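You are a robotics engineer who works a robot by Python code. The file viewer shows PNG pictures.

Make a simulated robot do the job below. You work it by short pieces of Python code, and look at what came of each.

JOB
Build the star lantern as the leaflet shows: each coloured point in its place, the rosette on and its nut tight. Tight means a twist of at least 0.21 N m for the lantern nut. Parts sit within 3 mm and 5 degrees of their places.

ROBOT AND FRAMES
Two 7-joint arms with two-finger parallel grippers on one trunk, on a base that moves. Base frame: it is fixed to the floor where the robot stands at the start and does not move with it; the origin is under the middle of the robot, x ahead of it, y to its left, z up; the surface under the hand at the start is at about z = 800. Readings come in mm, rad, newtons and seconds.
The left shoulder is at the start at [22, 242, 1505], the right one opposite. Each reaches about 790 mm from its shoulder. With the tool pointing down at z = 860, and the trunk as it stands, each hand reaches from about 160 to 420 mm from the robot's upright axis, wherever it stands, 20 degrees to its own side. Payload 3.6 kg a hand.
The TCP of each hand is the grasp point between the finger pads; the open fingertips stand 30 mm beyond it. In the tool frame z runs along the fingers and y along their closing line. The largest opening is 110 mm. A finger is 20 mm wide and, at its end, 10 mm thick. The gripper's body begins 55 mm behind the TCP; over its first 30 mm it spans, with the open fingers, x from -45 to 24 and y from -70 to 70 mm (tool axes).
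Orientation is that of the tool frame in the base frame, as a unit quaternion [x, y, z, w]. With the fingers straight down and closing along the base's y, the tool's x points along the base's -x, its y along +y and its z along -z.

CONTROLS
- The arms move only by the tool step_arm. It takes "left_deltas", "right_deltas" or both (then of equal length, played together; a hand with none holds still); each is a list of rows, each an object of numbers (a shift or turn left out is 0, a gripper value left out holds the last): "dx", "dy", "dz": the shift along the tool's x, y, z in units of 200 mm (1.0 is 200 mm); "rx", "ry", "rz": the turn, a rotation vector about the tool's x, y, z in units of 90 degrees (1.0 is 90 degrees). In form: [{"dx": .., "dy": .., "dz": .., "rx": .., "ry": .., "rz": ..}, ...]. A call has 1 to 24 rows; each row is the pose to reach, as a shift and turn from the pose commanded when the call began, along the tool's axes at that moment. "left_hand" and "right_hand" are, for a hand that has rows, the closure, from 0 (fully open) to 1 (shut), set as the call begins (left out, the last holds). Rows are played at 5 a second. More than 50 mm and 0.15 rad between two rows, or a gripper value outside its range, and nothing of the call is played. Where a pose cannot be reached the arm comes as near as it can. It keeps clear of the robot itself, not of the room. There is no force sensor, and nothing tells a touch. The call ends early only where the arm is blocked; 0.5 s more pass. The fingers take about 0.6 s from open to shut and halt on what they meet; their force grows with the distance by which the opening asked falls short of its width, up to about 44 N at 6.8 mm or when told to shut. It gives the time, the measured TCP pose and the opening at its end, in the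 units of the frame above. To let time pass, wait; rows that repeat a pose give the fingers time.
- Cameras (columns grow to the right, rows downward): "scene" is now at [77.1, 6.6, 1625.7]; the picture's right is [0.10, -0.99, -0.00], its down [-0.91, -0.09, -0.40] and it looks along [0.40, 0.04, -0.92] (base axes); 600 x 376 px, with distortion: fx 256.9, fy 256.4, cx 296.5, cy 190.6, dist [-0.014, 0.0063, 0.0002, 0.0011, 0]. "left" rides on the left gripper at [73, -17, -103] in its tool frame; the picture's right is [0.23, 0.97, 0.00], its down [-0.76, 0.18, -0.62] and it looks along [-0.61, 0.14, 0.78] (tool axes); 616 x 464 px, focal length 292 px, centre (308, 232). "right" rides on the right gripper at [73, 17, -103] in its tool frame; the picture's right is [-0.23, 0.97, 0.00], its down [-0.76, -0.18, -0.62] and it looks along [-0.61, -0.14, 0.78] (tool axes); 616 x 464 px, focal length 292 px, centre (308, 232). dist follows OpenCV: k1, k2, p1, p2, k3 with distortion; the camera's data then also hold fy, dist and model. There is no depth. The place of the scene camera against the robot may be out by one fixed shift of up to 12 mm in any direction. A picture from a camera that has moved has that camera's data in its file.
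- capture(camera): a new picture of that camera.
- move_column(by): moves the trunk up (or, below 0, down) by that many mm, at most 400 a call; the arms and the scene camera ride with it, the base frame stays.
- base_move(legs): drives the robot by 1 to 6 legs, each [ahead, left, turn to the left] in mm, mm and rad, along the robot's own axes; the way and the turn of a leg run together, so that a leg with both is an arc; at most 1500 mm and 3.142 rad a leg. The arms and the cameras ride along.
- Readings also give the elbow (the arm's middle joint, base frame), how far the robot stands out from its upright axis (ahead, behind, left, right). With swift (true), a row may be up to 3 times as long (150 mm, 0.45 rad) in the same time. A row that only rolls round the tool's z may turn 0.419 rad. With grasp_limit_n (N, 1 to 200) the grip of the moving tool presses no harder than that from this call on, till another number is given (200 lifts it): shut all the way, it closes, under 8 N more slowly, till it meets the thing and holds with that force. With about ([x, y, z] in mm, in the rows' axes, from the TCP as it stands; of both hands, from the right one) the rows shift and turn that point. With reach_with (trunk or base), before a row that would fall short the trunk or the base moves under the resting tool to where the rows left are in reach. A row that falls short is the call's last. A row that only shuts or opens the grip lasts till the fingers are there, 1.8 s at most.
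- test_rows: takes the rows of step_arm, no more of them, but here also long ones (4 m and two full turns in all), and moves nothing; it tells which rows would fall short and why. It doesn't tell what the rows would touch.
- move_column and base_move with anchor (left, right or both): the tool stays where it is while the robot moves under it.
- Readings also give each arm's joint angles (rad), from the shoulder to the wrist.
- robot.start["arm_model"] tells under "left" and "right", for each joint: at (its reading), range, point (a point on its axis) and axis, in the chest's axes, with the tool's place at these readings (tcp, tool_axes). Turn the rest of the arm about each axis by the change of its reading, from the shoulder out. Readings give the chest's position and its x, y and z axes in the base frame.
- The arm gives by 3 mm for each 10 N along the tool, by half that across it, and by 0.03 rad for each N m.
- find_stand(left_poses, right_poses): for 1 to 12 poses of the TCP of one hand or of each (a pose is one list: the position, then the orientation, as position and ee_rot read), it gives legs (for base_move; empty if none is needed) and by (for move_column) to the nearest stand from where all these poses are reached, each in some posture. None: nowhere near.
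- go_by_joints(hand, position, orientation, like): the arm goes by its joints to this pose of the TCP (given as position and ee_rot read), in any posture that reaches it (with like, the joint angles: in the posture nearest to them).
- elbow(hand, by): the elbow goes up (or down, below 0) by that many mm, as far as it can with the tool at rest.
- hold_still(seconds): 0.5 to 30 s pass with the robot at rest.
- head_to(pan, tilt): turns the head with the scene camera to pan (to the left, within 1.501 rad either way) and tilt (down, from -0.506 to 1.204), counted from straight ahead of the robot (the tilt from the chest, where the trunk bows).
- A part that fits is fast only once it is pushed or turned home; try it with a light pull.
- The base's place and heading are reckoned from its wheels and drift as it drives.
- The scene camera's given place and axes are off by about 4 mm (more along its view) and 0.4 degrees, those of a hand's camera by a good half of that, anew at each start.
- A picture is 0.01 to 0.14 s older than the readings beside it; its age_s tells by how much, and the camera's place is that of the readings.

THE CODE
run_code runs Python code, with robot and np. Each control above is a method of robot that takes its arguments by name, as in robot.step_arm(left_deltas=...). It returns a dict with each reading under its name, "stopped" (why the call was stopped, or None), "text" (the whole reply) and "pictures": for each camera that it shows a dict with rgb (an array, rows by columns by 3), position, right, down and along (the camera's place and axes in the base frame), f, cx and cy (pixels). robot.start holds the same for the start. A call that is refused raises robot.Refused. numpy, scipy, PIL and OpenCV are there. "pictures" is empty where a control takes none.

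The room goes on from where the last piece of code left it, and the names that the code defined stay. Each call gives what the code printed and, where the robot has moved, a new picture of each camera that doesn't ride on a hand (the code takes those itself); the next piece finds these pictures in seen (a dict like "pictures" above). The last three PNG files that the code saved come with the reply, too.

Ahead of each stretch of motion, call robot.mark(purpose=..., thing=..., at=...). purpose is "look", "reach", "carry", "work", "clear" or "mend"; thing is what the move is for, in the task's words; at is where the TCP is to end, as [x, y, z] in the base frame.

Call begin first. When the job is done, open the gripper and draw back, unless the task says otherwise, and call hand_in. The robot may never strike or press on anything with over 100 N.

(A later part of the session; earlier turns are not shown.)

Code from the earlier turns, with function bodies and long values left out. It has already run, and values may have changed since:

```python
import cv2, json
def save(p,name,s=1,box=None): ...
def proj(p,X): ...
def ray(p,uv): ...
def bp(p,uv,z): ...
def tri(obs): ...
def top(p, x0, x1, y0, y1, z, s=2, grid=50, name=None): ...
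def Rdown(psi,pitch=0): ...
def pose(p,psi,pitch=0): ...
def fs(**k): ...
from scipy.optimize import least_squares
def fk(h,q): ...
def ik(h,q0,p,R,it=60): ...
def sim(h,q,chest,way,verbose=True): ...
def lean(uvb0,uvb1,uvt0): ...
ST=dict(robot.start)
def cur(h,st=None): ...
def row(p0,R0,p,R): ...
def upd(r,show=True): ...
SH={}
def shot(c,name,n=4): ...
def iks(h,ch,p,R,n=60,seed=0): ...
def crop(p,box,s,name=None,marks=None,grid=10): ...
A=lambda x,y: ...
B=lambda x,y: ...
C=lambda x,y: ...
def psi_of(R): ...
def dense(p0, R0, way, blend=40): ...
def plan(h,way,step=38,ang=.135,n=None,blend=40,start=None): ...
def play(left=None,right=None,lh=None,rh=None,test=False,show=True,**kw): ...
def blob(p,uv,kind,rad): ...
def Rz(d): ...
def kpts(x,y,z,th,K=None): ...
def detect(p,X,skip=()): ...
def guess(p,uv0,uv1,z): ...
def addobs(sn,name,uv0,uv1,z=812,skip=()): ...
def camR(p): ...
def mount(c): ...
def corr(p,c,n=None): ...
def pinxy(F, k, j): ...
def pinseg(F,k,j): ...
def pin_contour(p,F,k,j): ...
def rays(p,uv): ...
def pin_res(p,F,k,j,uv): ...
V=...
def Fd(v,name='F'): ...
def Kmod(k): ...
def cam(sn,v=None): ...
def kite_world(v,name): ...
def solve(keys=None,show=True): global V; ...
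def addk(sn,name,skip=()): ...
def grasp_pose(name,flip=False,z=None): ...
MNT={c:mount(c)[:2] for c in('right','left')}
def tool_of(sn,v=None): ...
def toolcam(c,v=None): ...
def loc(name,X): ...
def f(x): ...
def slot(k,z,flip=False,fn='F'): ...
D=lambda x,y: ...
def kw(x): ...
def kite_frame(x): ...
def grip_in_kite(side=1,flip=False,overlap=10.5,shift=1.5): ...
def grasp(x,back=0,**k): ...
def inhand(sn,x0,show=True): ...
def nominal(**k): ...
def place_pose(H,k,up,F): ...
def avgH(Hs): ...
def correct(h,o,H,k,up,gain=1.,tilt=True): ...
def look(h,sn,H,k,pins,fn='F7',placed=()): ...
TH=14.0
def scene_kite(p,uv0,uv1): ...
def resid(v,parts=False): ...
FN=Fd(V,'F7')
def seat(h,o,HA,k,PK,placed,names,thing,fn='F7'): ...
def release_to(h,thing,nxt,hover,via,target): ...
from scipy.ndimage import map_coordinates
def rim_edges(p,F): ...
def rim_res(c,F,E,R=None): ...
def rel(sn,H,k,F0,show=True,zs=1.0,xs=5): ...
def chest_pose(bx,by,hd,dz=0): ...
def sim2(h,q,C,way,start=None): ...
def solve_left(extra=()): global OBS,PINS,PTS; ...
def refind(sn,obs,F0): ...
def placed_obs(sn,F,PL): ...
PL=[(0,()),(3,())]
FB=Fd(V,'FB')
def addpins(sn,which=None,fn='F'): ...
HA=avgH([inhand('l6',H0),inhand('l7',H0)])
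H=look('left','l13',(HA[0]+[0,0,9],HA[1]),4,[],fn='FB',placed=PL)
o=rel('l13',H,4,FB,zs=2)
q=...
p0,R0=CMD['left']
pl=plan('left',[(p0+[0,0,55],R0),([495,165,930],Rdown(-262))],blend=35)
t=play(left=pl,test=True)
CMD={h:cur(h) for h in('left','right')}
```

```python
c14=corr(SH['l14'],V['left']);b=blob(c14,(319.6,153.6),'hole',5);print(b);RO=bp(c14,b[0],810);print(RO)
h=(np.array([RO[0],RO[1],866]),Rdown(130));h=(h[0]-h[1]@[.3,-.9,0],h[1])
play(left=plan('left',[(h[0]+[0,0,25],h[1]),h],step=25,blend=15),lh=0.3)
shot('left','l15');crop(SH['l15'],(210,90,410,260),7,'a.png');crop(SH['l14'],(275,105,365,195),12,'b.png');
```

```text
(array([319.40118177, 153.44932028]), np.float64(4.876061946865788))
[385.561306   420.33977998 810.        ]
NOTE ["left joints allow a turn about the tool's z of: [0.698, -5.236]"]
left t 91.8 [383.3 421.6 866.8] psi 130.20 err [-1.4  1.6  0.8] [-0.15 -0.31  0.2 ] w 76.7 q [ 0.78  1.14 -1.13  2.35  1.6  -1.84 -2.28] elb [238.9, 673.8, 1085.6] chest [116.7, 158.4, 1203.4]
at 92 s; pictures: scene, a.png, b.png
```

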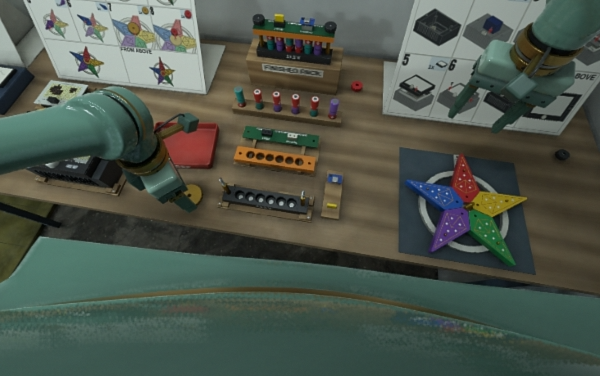

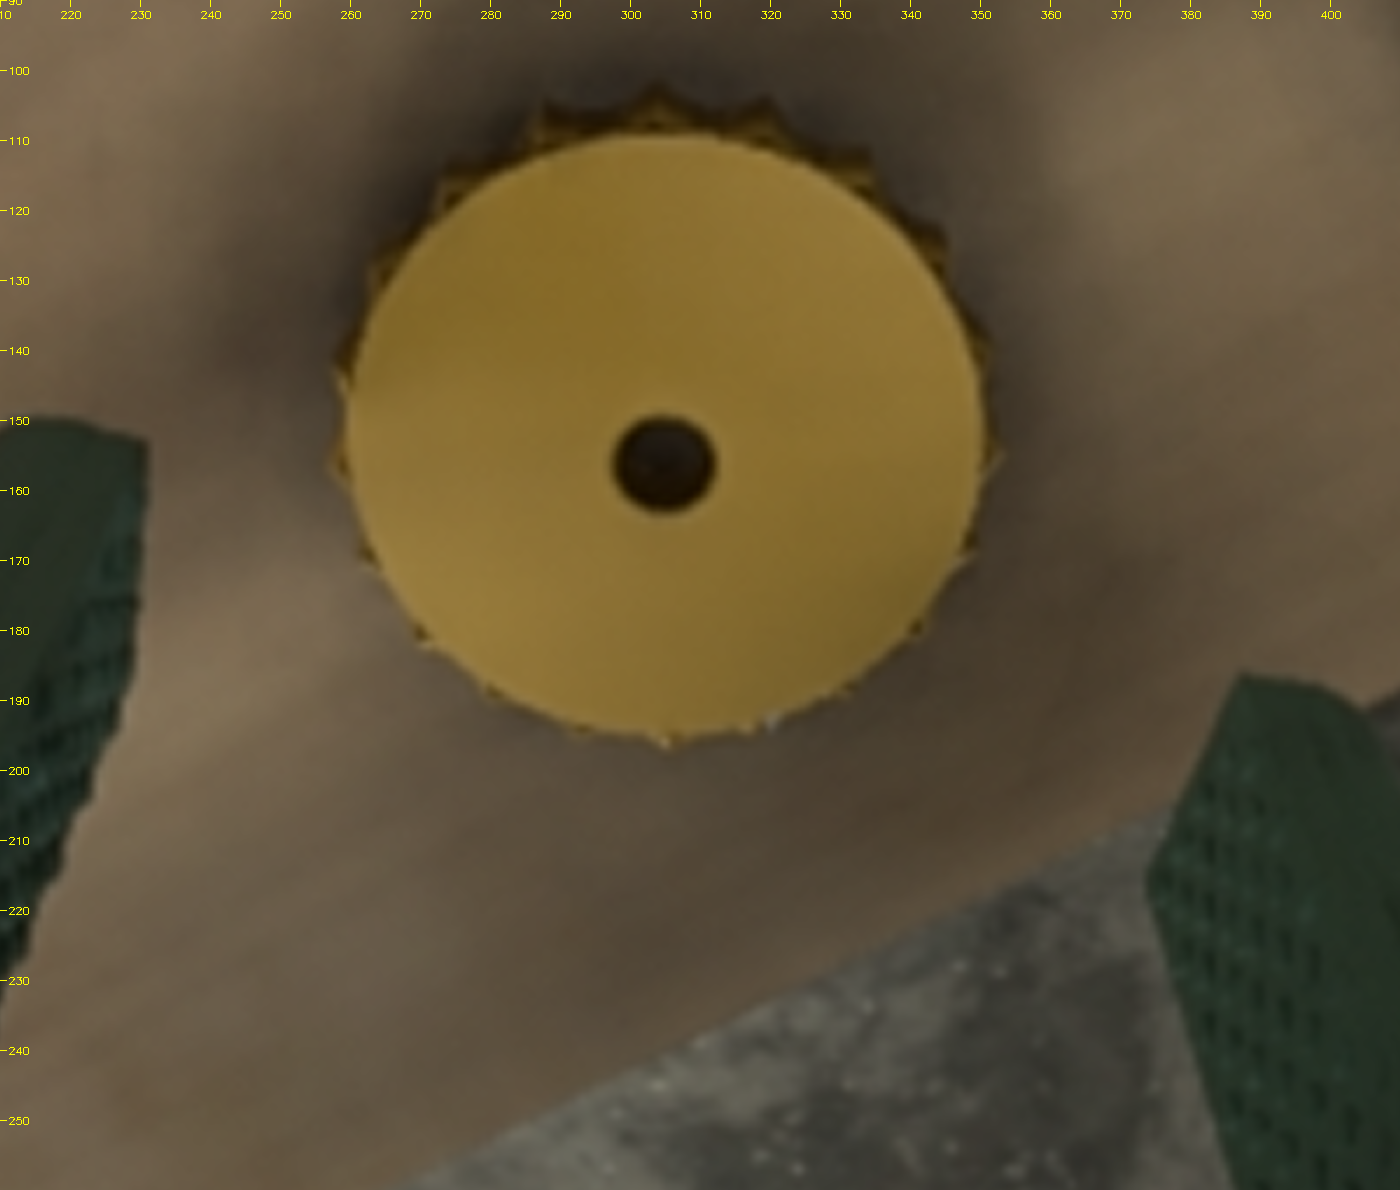

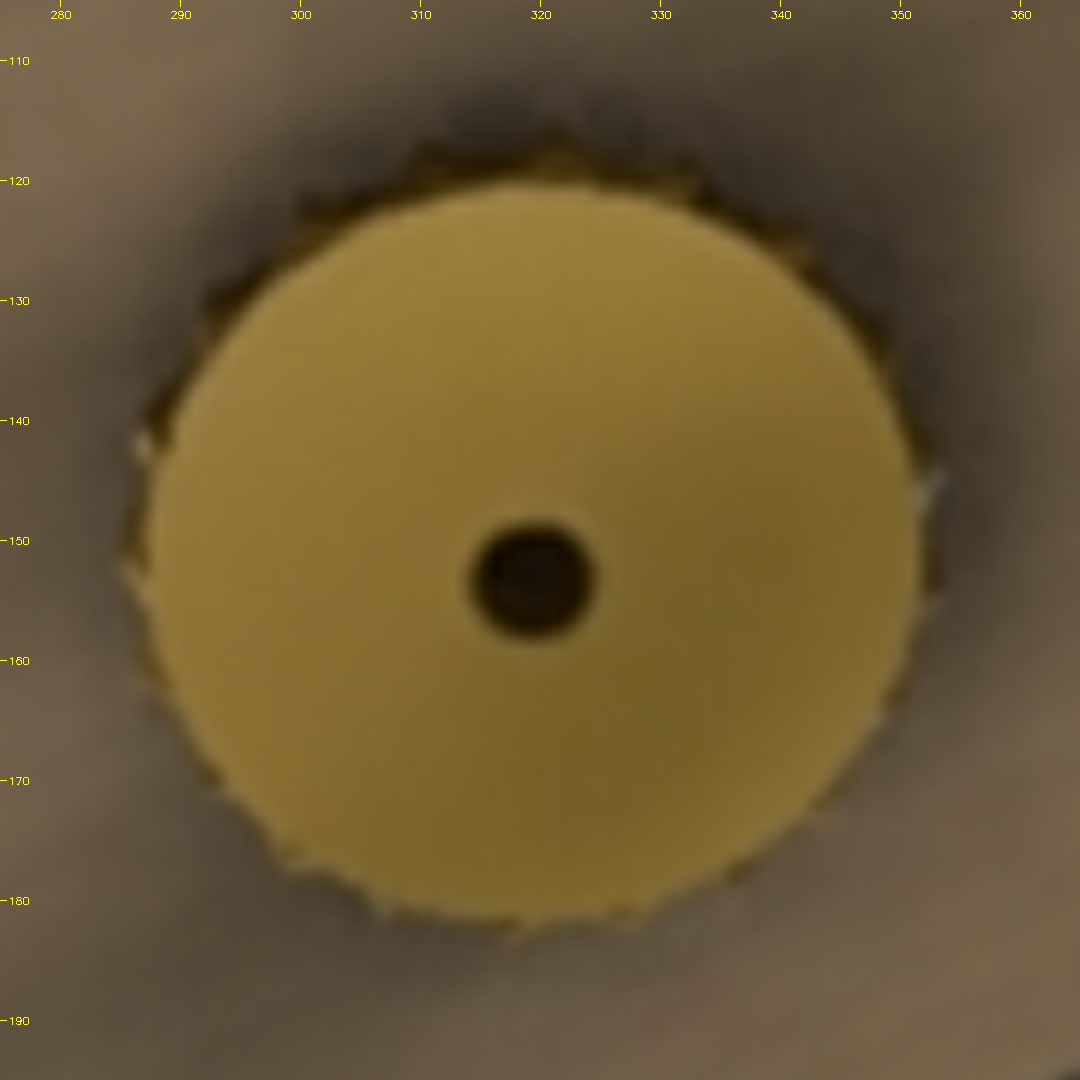

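```python
def circ_edges(c,C,R,chan,sign,win=4,step=10,Rm=np.eye(3),angs=None,mingrad=2.):
    g=chan(c['rgb'].astype(float));out=[]
    for a in np.radians(np.arange(0,360,step) if angs is None else angs):
        n=Rm@[np.cos(a),np.sin(a),0];u=proj(c,C+R*n);m=proj(c,C+(R+1)*n)-u;m/=np.linalg.norm(m)
        s=np.arange(-win,win+.01,.2);Q=u+s[:,None]*m;pr=map_coordinates(g,[Q[:,1],Q[:,0]],order=3,mode='nearest')
        gr=sign*np.gradient(cv2.GaussianBlur(pr[None],(0,0),2)[0],s);k=gr.argmax()
        if k<2 or k>len(s)-3 or gr[k]<mingrad: continue
        w=np.clip(gr-gr[k]*.6,0,None)*(np.abs(s-s[k])<1.5);out.append(u+m*(w@s)/w.sum())
    return np.array(out)
def circ_fit(c,E,z,R=None,C0=None):
    D=rays(c,E)
    def X(z): return c['position']+D*((z-c['position'][2])/D[:,2])[:,None]
    x0=X(z)[:,:2].mean(0)
    if R is None: s=least_squares(lambda x:(np.linalg.norm(X(z)[:,:2]-x[:2],axis=1)-x[2])/.1,[*x0,5],loss='soft_l1')
    else: s=least_squares(lambda x:(np.linalg.norm(X(x[2])[:,:2]-x[:2],axis=1)-R)/.1,[*x0,z],loss='soft_l1')
    return s.x,np.median(np.abs(s.fun))*.1
gold=lambda I:I[...,0]-I[...,2]*.7
for sn,uv in(('l14',(319.4,153.4)),('l15',(304.9,156.3))):
    c=corr(SH[sn],V['left'])
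    for z in(808,810,812):
        C=bp(c,uv,z);E1=circ_edges(c,C,26,gold,-1,step=4);E0=circ_edges(c,C,4.2,gold,1,win=3,step=15)
        print(sn,z,circ_fit(c,E1,z),circ_fit(c,E0,z))
crop(c,(250,95,360,205),8,'a.png',list(E1)+list(E0));
```

```text
l14 808 (array([385.01335124, 420.69723193,  26.79660398]), np.float64(0.09164449170075173)) (array([384.76176612, 420.78066025,   4.03259652]), np.float64(0.029796115973185433))
l14 810 (array([385.7765244 , 420.29501695,  26.56436508]), np.float64(0.09301934509333698)) (array([385.52892204, 420.37704289,   3.99746394]), np.float64(0.03116678604428791))
l14 812 (array([386.53955313, 419.89412911,  26.33148663]), np.float64(0.09030830941771661)) (array([386.29449076, 419.97310812,   3.96218216]), np.float64(0.03084091063949823))
l15 808 (array([384.43426801, 422.71149281,  27.06956959]), np.float64(0.07940698032984628)) (array([384.40331991, 422.74927096,   4.27458902]), np.float64(0.028185812645311614))
l15 810 (array([385.13697491, 422.15257583,  26.74228383]), np.float64(0.08066755481372567)) (array([385.10486751, 422.19198957,   4.22275899]), np.float64(0.02763305308234143))
l15 812 (array([385.84000926, 421.59679634,  26.41285269]), np.float64(0.0803637178638752)) (array([385.80485974, 421.63259496,   4.17006182]), np.float64(0.02824973954349419))
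at 92 s; pictures: a.png
```

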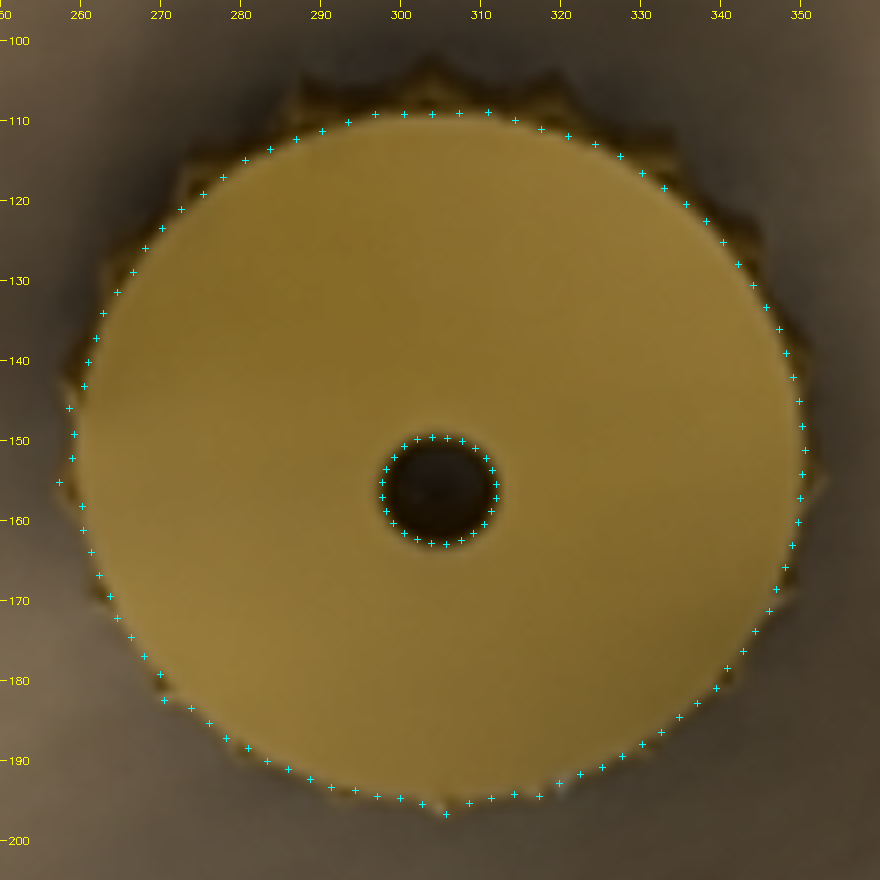

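```python
g=(np.array([386.2,421.0,830.0])-h[1]@[.3,-.9,0]+[.6,-.4,0],h[1]);print(g[0])
robot.mark(purpose='reach',thing='rosette',at=list(g[0]))
play(left=plan('left',[g],step=13),lh=0.38)
def ros_inhand(sn,C):
    tl=toolcam('left');tl['rgb']=SH[sn]['rgb']
    for it in range(2):
        E1=circ_edges(tl,C,26,gold,-1,step=4,win=5);x,e=circ_fit(tl,E1,C[2],R=26);C=np.array(x)
    E0=circ_edges(tl,C,4.2,gold,1,win=3,step=15);x0,e0=circ_fit(tl,E0,C[2]);print(sn,C.round(2),round(e,2),'hole',x0.round(2),round(e0,2))
    crop(tl,(150,20,470,300),4,'a.png',list(E1)+list(E0),grid=50);return np.r_[x0[:2],C[2]]
shot('left','l16');RH=ros_inhand('l16',np.array([.3,-.9,17.]))
assert np.abs(RH[:2]-[.3,-.9]).max()<3
play(left=[g],lh=1,grasp_limit_n=25)
shot('left','l17');RH=ros_inhand('l17',np.array([RH[0],-.9,RH[2]]))
```

```text
[385.91772372 420.25130448 830.        ]
NOTE ["left joints allow a turn about the tool's z of: [0.524, -5.236]"]
left t 93.0 [385.2 421.  830.4] psi 130.20 err [-0.7  0.7  0.4] [-0.06  0.15  0.2 ] w 68.7 q [ 0.71  1.1  -1.15  2.26  1.48 -1.76 -2.36] elb [234.0, 665.5, 1068.4] chest [116.7, 158.4, 1203.4]
l16 [ 0.92 -0.82 17.36] 0.09 hole [ 0.7  -0.78  4.11] 0.02
NOTE ["left joints allow a turn about the tool's z of: [0.524, -5.236]"]
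left t 94.3 [385.2 420.9 830.3] psi 130.20 err [-0.7  0.6  0.3] [0.  0.  0.2] w 52.6 q [ 0.71  1.09 -1.15  2.26  1.48 -1.76 -2.35] elb [234.0, 665.5, 1068.4] chest [116.6, 158.3, 1203.4]
l17 [ 0.96 -0.58 17.17] 0.09 hole [ 0.8  -0.54  4.13] 0.05
at 94 s; pictures: scene, a.png
```

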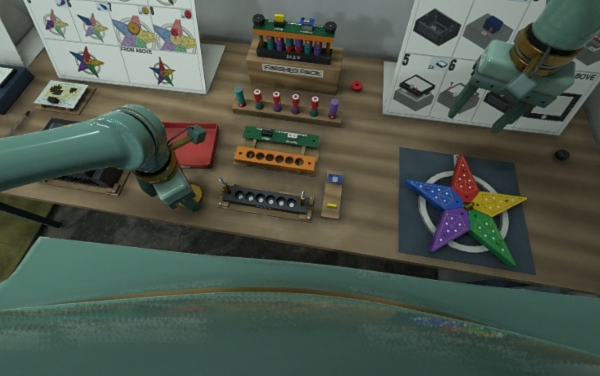

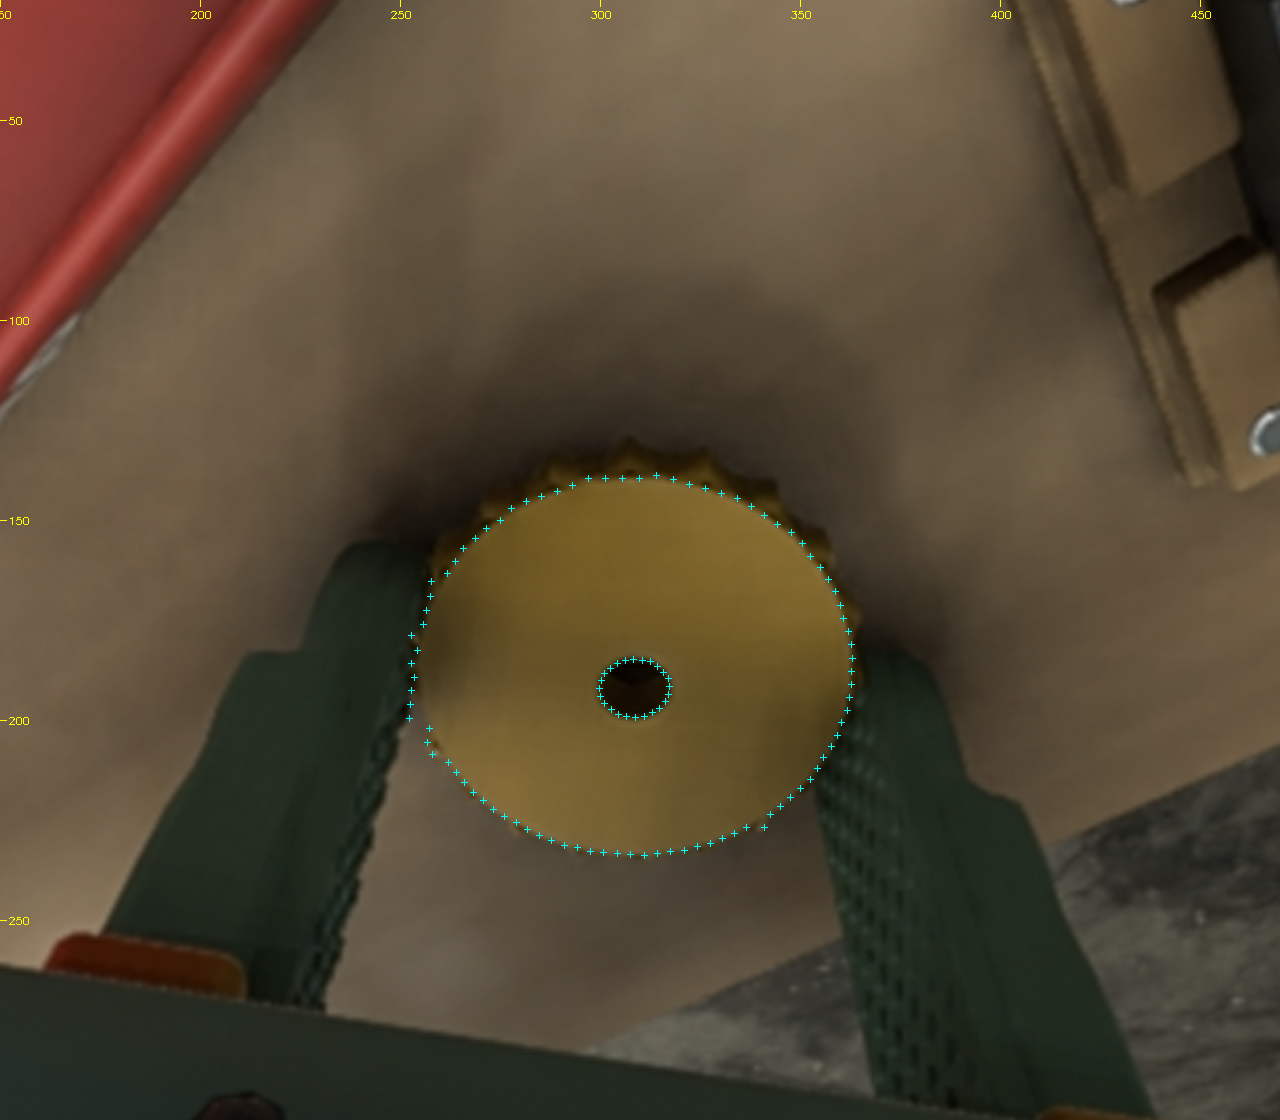

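```python
p0,R0=CMD['left']
robot.mark(purpose='carry',thing='rosette',at=[414,-162,854])
pl=plan('left',[(p0+[0,0,75],R0),([470,330,935],Rdown(160)),([530,150,925],Rdown(205))],blend=40);t=play(left=pl,test=True);print(len(pl),t);assert 'every row' in t
play(left=pl)
shot('left','l18');RH2=ros_inhand('l18',RH);assert ST['left_gripper_width']>51
r=upd(robot.base_move(legs=[[0,0,-0.61]]));CMD={h:cur(h) for h in('left','right')}
shot('left','l19');RH2=ros_inhand('l19',RH);save(SH['l19'],'b.png',2.5,(0,0,616,320))
for sn,uv in(('l14',(319.4,153.4)),('l15',(304.9,156.3)),('l16',(309,192))):
    c=corr(SH[sn],V['left']);C=bp(c,uv,814);E1=circ_edges(c,C,26,gold,-1,step=4);print(sn,[circ_fit(c,E1,814,R=R)[0].round(2) for R in(25.5,26,26.5,27)],tool_of(sn)[0].round(1),SH[sn]['tcp'])
tl=toolcam('left');print([proj(tl,[.8-4.15,-.54,17.2+t]).round(1) for t in(0,6,7,8,9)])
crop(SH['l16'],(294,178,324,206),30,'c.png',grid=5);
```

```text
13 every row is in reach
NOTE ["left joints allow a turn about the tool's z of: [2.618, -4.363]"]
left t 97.5 [529.8 147.1 924.6] psi -154.82 err [-0.2 -2.9 -0.4] [0.22 0.05 0.18] w 52.6 q [ 1.37  0.16 -1.42  1.52  1.91 -2.02 -0.7 ] elb [432.4, 421.3, 1100.8] chest [117.0, 158.4, 1202.9]
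l18 [ 3.93 -1.31 14.44] 0.45 hole [ 2.77 -0.96  4.18] 0.04
t 99.5 stopped None base [73.4, 158.6, -0.603] chest [108.8, 131.6, 1202.9]
  left [ 443.2 -109.6  924.1] psi 170.6 z [ 0.002  0.004 -1.   ] w 52.6 q [1.37, 0.157, -1.421, 1.52, 1.911, -2.023, -0.703] elb [518.9, 171.4, 1103.2]
  right [ 298.4 -338.6  963.3] psi -54.0 z [ 0.001  0.002 -1.   ] w 67.1 q [1.866, 0.949, -1.93, 1.857, -2.009, 1.578, -2.381] elb [22.7, -388.3, 1222.7]
l19 [ 5.64 -1.78 11.83] 0.48 hole [ 4.49 -1.41  4.18] 0.08
l14 [array([389.27, 418.46, 819.15]), array([387.63, 419.32, 814.85]), array([385.99, 420.18, 810.56]), array([384.35, 421.05, 806.26])] [411.2 414.  933. ] [410.6 413.6 932.5]
l15 [array([387.78, 420.05, 817.54]), array([386.72, 420.9 , 814.51]), array([385.66, 421.74, 811.48]), array([384.6 , 422.59, 808.45])] [382.6 420.8 867.4] [383.3 421.6 866.8]
l16 [array([388.38, 420.61, 816.03]), array([387.25, 421.45, 813.68]), array([386.12, 422.29, 811.34]), array([384.99, 423.13, 809.  ])] [386.1 421.6 831.1] [385.2 421.  830.4]
[array([306.6, 199.2]), array([306.7, 192.8]), array([306.7, 191.8]), array([306.7, 190.8]), array([306.7, 189.8])]
at 100 s; pictures: scene, a.png, b.png, c.png
```

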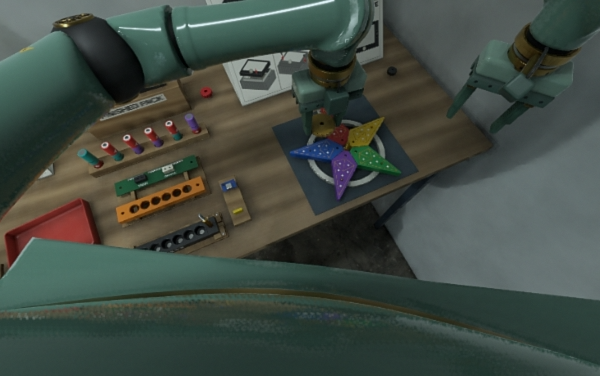

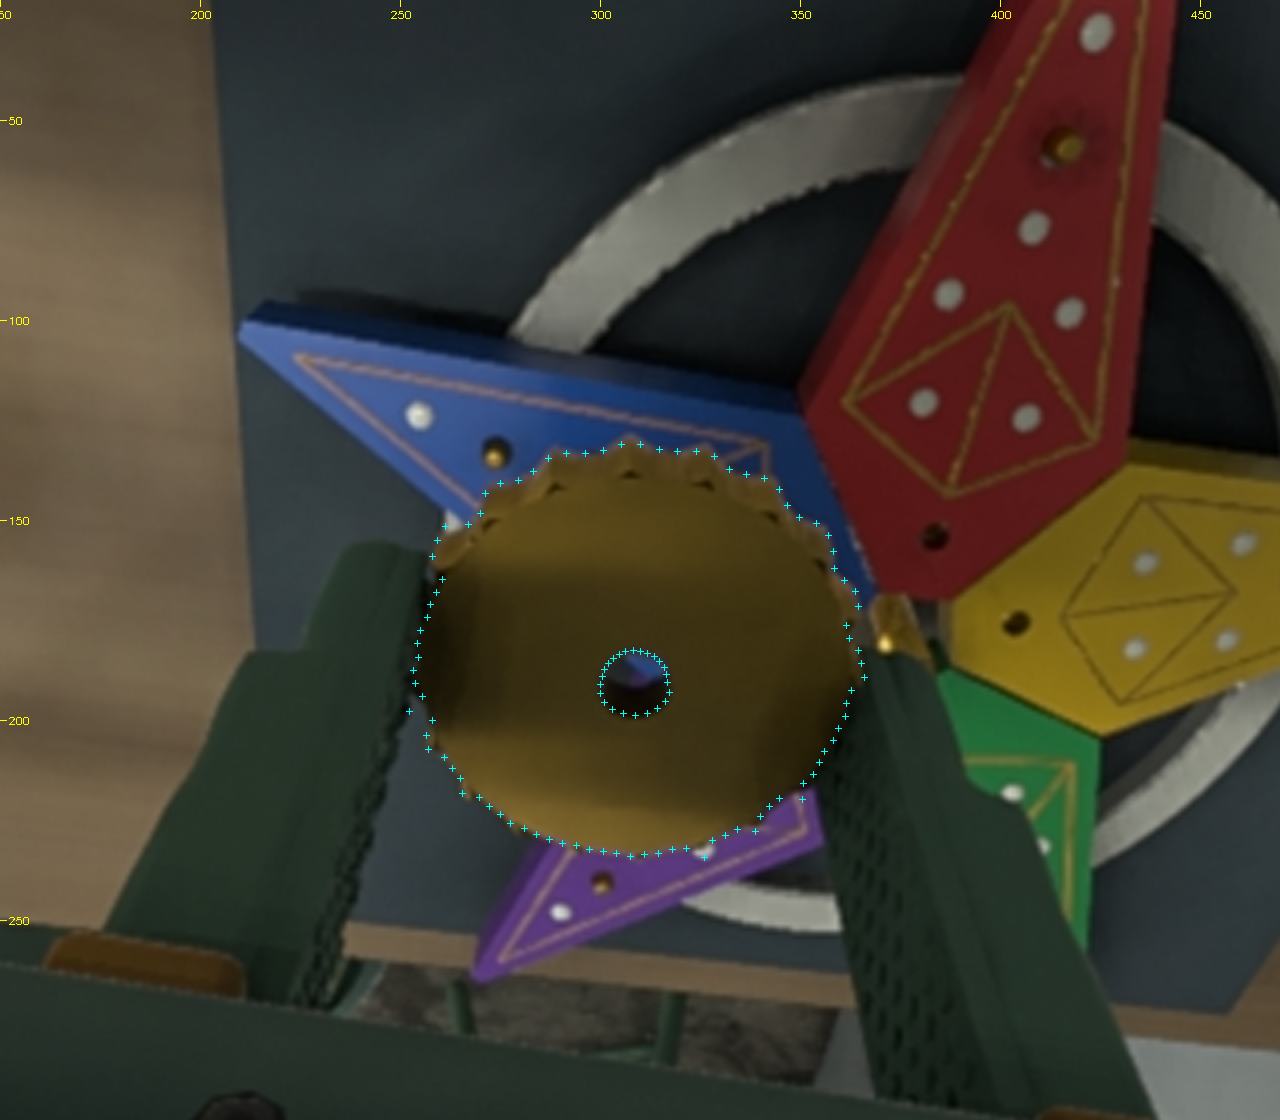

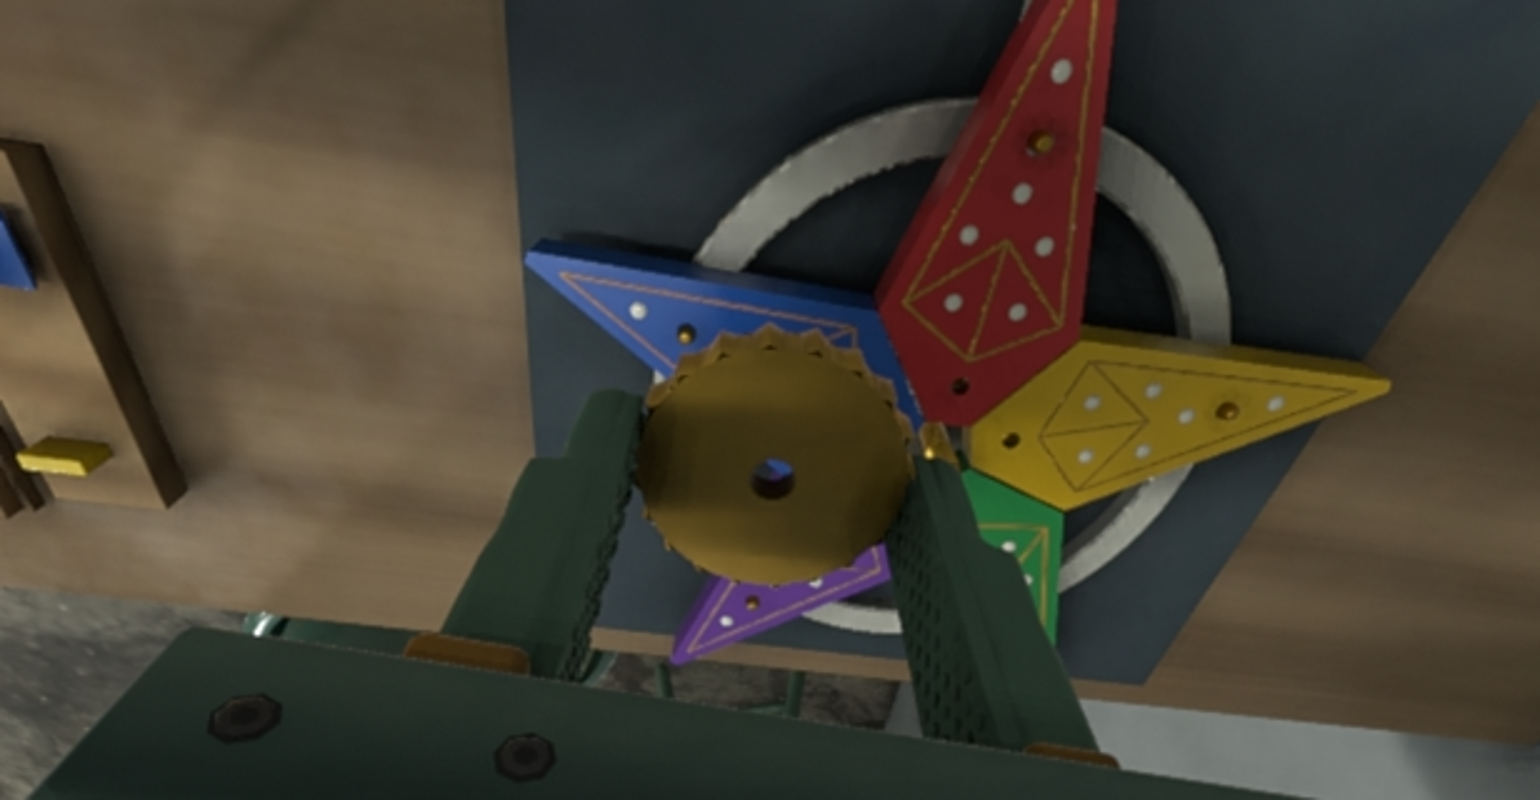

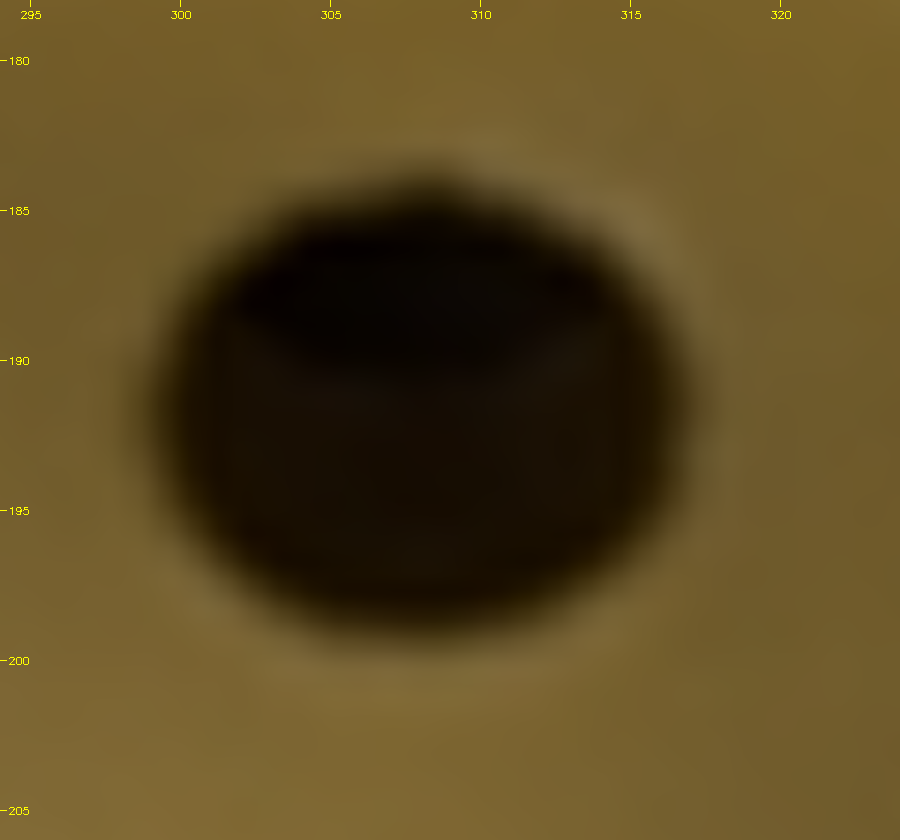

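```python
tl=toolcam('left');RH=bp(tl,proj(tl,RH),18.6);print(RH)
for sn,uv in(('r24',(642/2.5,234/2.5)),('r25c',(606/2.5,287/2.5)),('r19',(646/2.5,229/2.5)),('r8',(1602/3,98/3))):
    o_=rel(sn,None,0,FN,show=False);c=corr(SH[sn],V['right']);F=o_['F']
    s=least_squares(lambda z:proj(c,[F['x'],F['y'],F['z']+z[0]])-uv,[30]);print(sn,s.x,s.fun)
V['FB']=refind('l19',[(0,7,(1061/2.5-.3,71/2.5-.3)),(1,7,(1275/2.5-.3,403/2.5-.3)),(4,7,(638/2.5-.3,311/2.5-.3)),(3,7,(726/2.5-.3,621/2.5-.3))],FN)
placed_obs('l19',Fd(V,'FB'),[(0,()),(1,()),(4,(2,3,4,5,6)),(3,(2,3,4,5,6))]);o=rel('l19',None,0,Fd(V,'FB'),zs=2)
V['FB']=np.array([o['F'][k] for k in('x','y','th')]);FB=Fd(V,'FB');print(o['F'])
```

```text
[-0.03647713 -0.34795409 18.6       ]
r24 [29.79884333] [-0.91800149 -0.52218109]
r25c [30.41711862] [-0.60065629 -0.36325294]
r19 [28.959353] [-0.63539444 -0.36769431]
r8 [31.19827894] [0.06799361 0.66602925]
[ 412.1032974  -162.38181125   -4.40789382] [-0.   0.1 -0.1 -0.1  0.1 -0.   0.  -0.1]
frame shift [-0.88 -0.09  1.86  0.18 -0.03  0.38] nE 49 rms 0.95 tool-cmd [ 1.26 -0.1   0.14] read-cmd [0. 0. 0.]
{'x': np.float64(411.2219616129204), 'y': np.float64(-162.46947566750117), 'th': np.float64(-4.227835119704451), 'z': np.float64(815.0034073149102), 'ri': np.float64(22.05359969505029), 'ro': np.float64(84.05847159018931), 'hi': np.float64(10.630589565239088), 'ho': np.float64(17.790513305493395), 'hs': np.float64(29.921182628866827), 'rp': np.float64(2.1698860803014957), 'rs': np.float64(3.3475353198118407)}
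at 100 s; pictures: none, as the robot has not moved
```

```python
HS=30.0
def over_stud(o,Hc,up):
    # Hc: centre of the held part's underside in the tool
    F=o['F'];Rd=Rdown(psi_of(o['R']));pd=np.array([F['x'],F['y'],F['z']+up])-Rd@Hc
    e=o['pos']+o['R']@Hc-[F['x'],F['y'],F['z']];print('underside minus stud foot',e.round(2),'lean',np.degrees(o['R'][:2,2]).round(2))
    return pd,Rd,e
RB=RH+[0,0,8]
pd,Rd,e=over_stud(o,RB,37);Rd=Rdown(-184);pd=pd+[0,0,0]
play(left=plan('left',[(pd+[4,6,16],Rd),(pd,Rd)],step=25,blend=20))
def look2(sn,PL,F0,zs=2):
    p=shot('left',sn);ms=placed_obs(sn,F0,PL);o=rel(sn,None,0,F0,zs=zs)
    ms=placed_obs(sn,o['F'],PL);o=rel(sn,None,0,F0,zs=zs,show=False)
    crop(p,(0,0,616,320),2.5,'a.png',ms+[e[1] for e in o['E']],grid=50);return o
PL=[(0,()),(1,(2,3,4,5)),(4,(2,3,4,5))]
o=look2('l20',PL,FB);over_stud(o,RB,37);
```

```text
underside minus stud foot [33.06 53.26 82.64] lean [-0.43  0.3 ]
NOTE ["left joints allow a turn about the tool's z of: [2.269, -3.84]"]
left t 101.1 [ 412.7 -161.6  877.2] psi 175.76 err [ 1.5  1.2 -1.4] [ 0.12  0.11 -0.24] w 52.6 q [ 1.29 -0.05 -1.44  1.24  1.75 -1.91 -0.74] elb [472.0, 120.3, 1079.0] chest [108.6, 131.4, 1203.0]
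frame shift [-1.64  1.08  2.23 -0.11  0.07  0.57] nE 45 rms 0.92 tool-cmd [ 1.29  2.75 -0.25] read-cmd [ 1.5   1.22 -1.4 ]
underside minus stud foot [ 2.57  1.82 36.38] lean [-0.7   0.32]
at 101 s; pictures: scene, a.png
```

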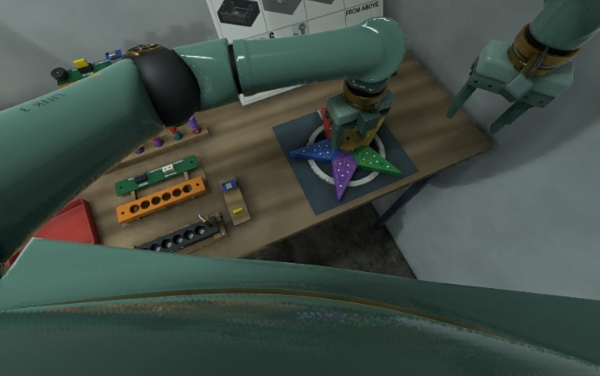

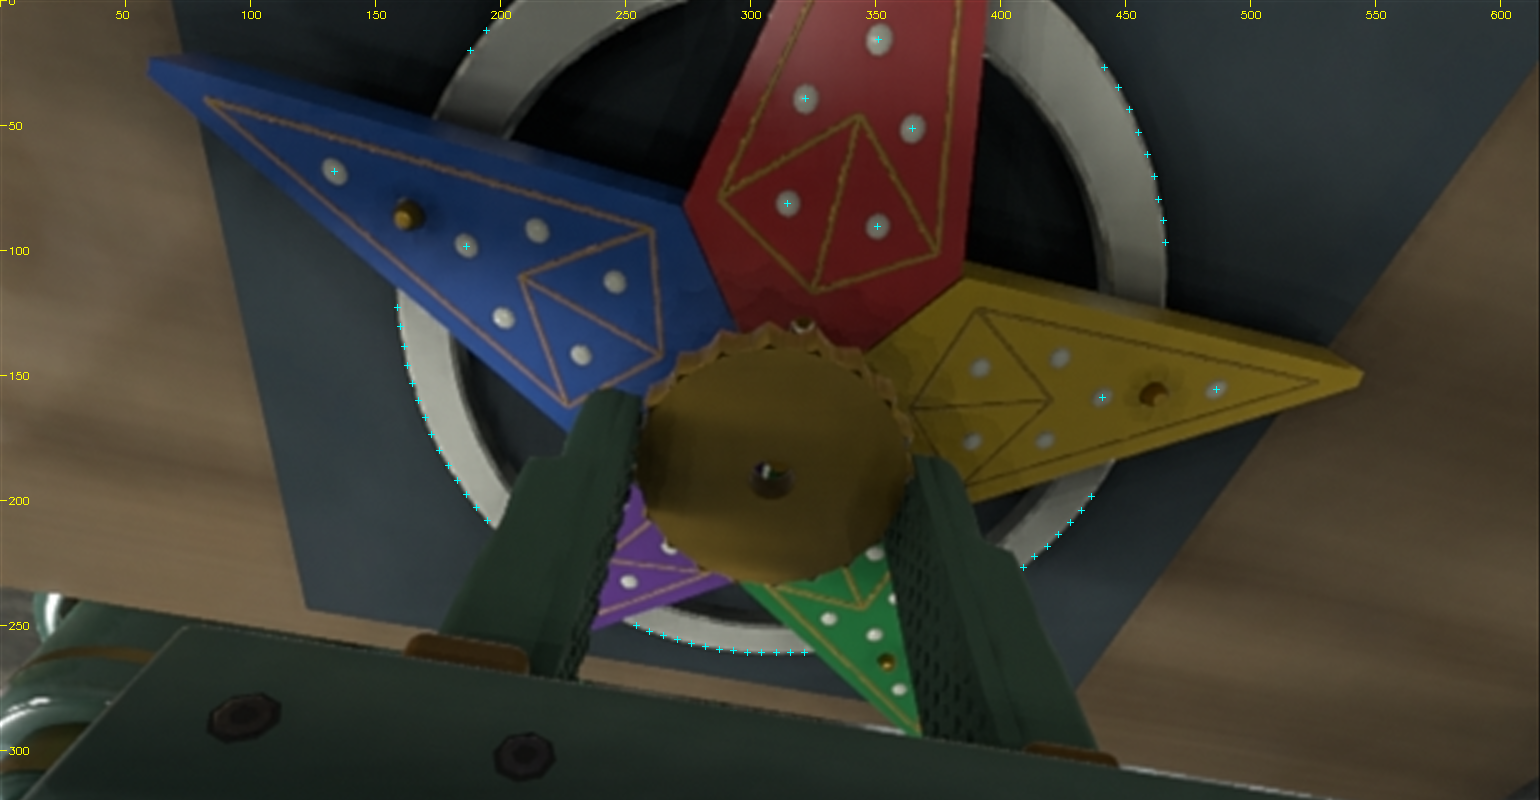

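```python
def rel2(sn,F0,PL,show=True):
    p=SH[sn];K=Kmod(V['K']);F=F0
    for it in range(2):
        ms=placed_obs(sn,F,PL);ko=p['placed']
        def Fx(x): return {**F0,'x':F0['x']+x[0],'y':F0['y']+x[1],'z':F0['z']+x[2],'th':F0['th']+x[3]}
        def res(x):
            cc=corr(p,V[p['cam']],np.r_[x[4:6],0,0,0,0]);F=Fx(x);r=[]
            for kk,d in ko.items():
                ii=list(d);X=kpts(*pinxy(F,kk,0),F['z']+TH,F['th']-72*kk,K);r.append((proj(cc,X[ii])-np.array([d[i] for i in ii])).ravel()/.4)
            return np.concatenate(r+[x[4:6]/.15,[x[2]/3]])
        s=least_squares(res,np.zeros(6),loss='soft_l1');F=Fx(s.x)
    v={**V,'n_'+sn:np.r_[s.x[4:6],0,0,0,0]};pos,R=tool_of(sn,v);pos=p['position']-R@MNT[p['cam']][1]
    if show: print(sn,'n',len(ms),'frame shift',s.x.round(2),'rms',np.sqrt((s.fun**2).mean()).round(2),'tool-cmd',(pos-CMD[p['cam']][0]).round(2))
    crop(p,(0,0,616,320),2.5,'a.png',ms,grid=50)
    return dict(F=F,pos=pos,R=R)
PL=[(0,()),(1,()),(4,()),(2,(2,3,4)),(3,(2,3,5,6,7))]
o=rel2('l20',FB,PL);over_stud(o,RB,37);
```

```text
l20 n 21 frame shift [-0.49  0.98  0.74 -0.16  0.03  0.04] rms 0.55 tool-cmd [ 2.24  2.68 -0.93]
underside minus stud foot [ 2.62  1.84 37.19] lean [-0.17  0.29]
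at 101 s; pictures: a.png
```

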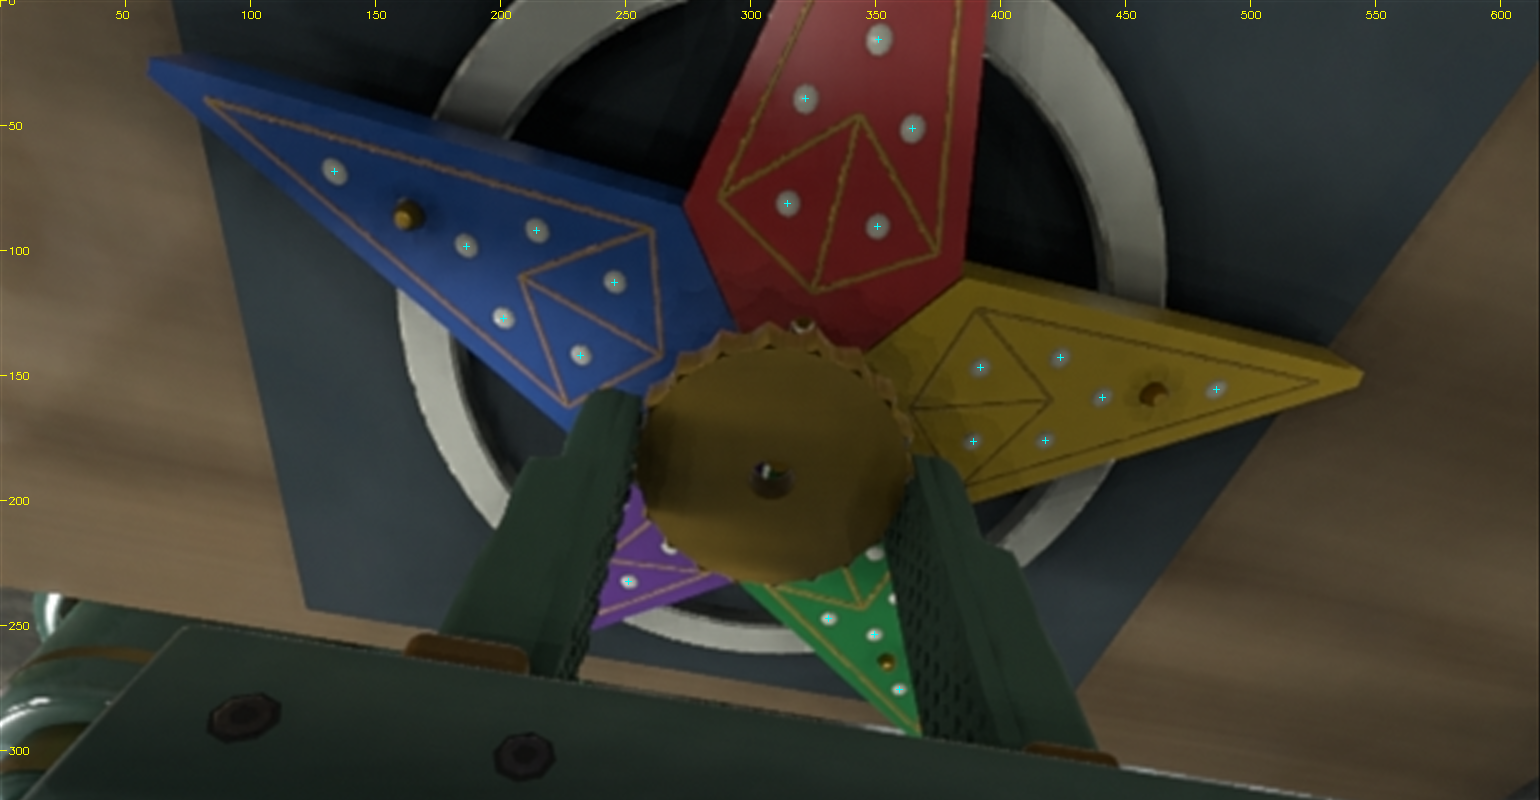

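```python
def go_stud(o,Hc,up,gain=.85,tilt=True,h='left'):
    pd,Rd,e=over_stud(o,Hc,up);p0,R0=CMD[h]
    dR=Rd@o['R'].T if tilt else np.eye(3)
    d=(pd-o['pos']) if tilt else np.array([-e[0],-e[1],up-e[2]]);d[:2]*=gain;print('move',d.round(2));return p0+d,dR@R0
play(left=plan('left',[go_stud(o,RB,32)],step=6))
shot('left','l21');o=rel2('l21',FB,PL);_,_,e=over_stud(o,RB,32)
if np.abs(e[:2]).max()<1.3:
    play(left=plan('left',[go_stud(o,RB,24,tilt=False)],step=4))
    shot('left','l22');o=rel2('l22',FB,PL);_,_,e=over_stud(o,RB,24);crop(SH['l22'],(240,120,380,250),8,'b.png')
```

```text
underside minus stud foot [ 2.62  1.84 37.19] lean [-0.17  0.29]
move [-2.29 -1.45 -5.19]
NOTE ["left joints allow a turn about the tool's z of: [2.269, -3.84]"]
left t 102.6 [ 410.  -161.7  873.1] psi 176.33 err [ 1.1  2.6 -0.3] [-0.18  0.08  0.33] w 52.6 q [ 1.28 -0.05 -1.45  1.25  1.73 -1.89 -0.72] elb [468.4, 124.2, 1077.5] chest [108.5, 131.4, 1203.0]
l21 n 20 frame shift [ 1.03 -0.39  0.54 -0.18  0.06  0.04] rms 0.61 tool-cmd [ 2.44  1.86 -0.41]
underside minus stud foot [-0.92  0.6  32.72] lean [-0.01 -0.42]
underside minus stud foot [-0.92  0.6  32.72] lean [-0.01 -0.42]
move [ 0.79 -0.51 -8.72]
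NOTE ["left joints allow a turn about the tool's z of: [2.269, -3.84]"]
left t 103.8 [ 409.3 -163.5  863.8] psi 176.33 err [-0.4  1.3 -0.9] [-0.17  0.19  0.33] w 52.6 q [ 1.27 -0.06 -1.45  1.22  1.71 -1.88 -0.75] elb [466.9, 123.5, 1072.3] chest [108.4, 131.5, 1203.0]
l22 n 20 frame shift [ 0.65 -0.61  0.68 -0.15  0.06  0.06] rms 0.58 tool-cmd [1.95 0.66 0.47]
underside minus stud foot [-0.27 -0.85 24.74] lean [-0.07 -0.36]
at 104 s; pictures: scene, a.png, b.png
```

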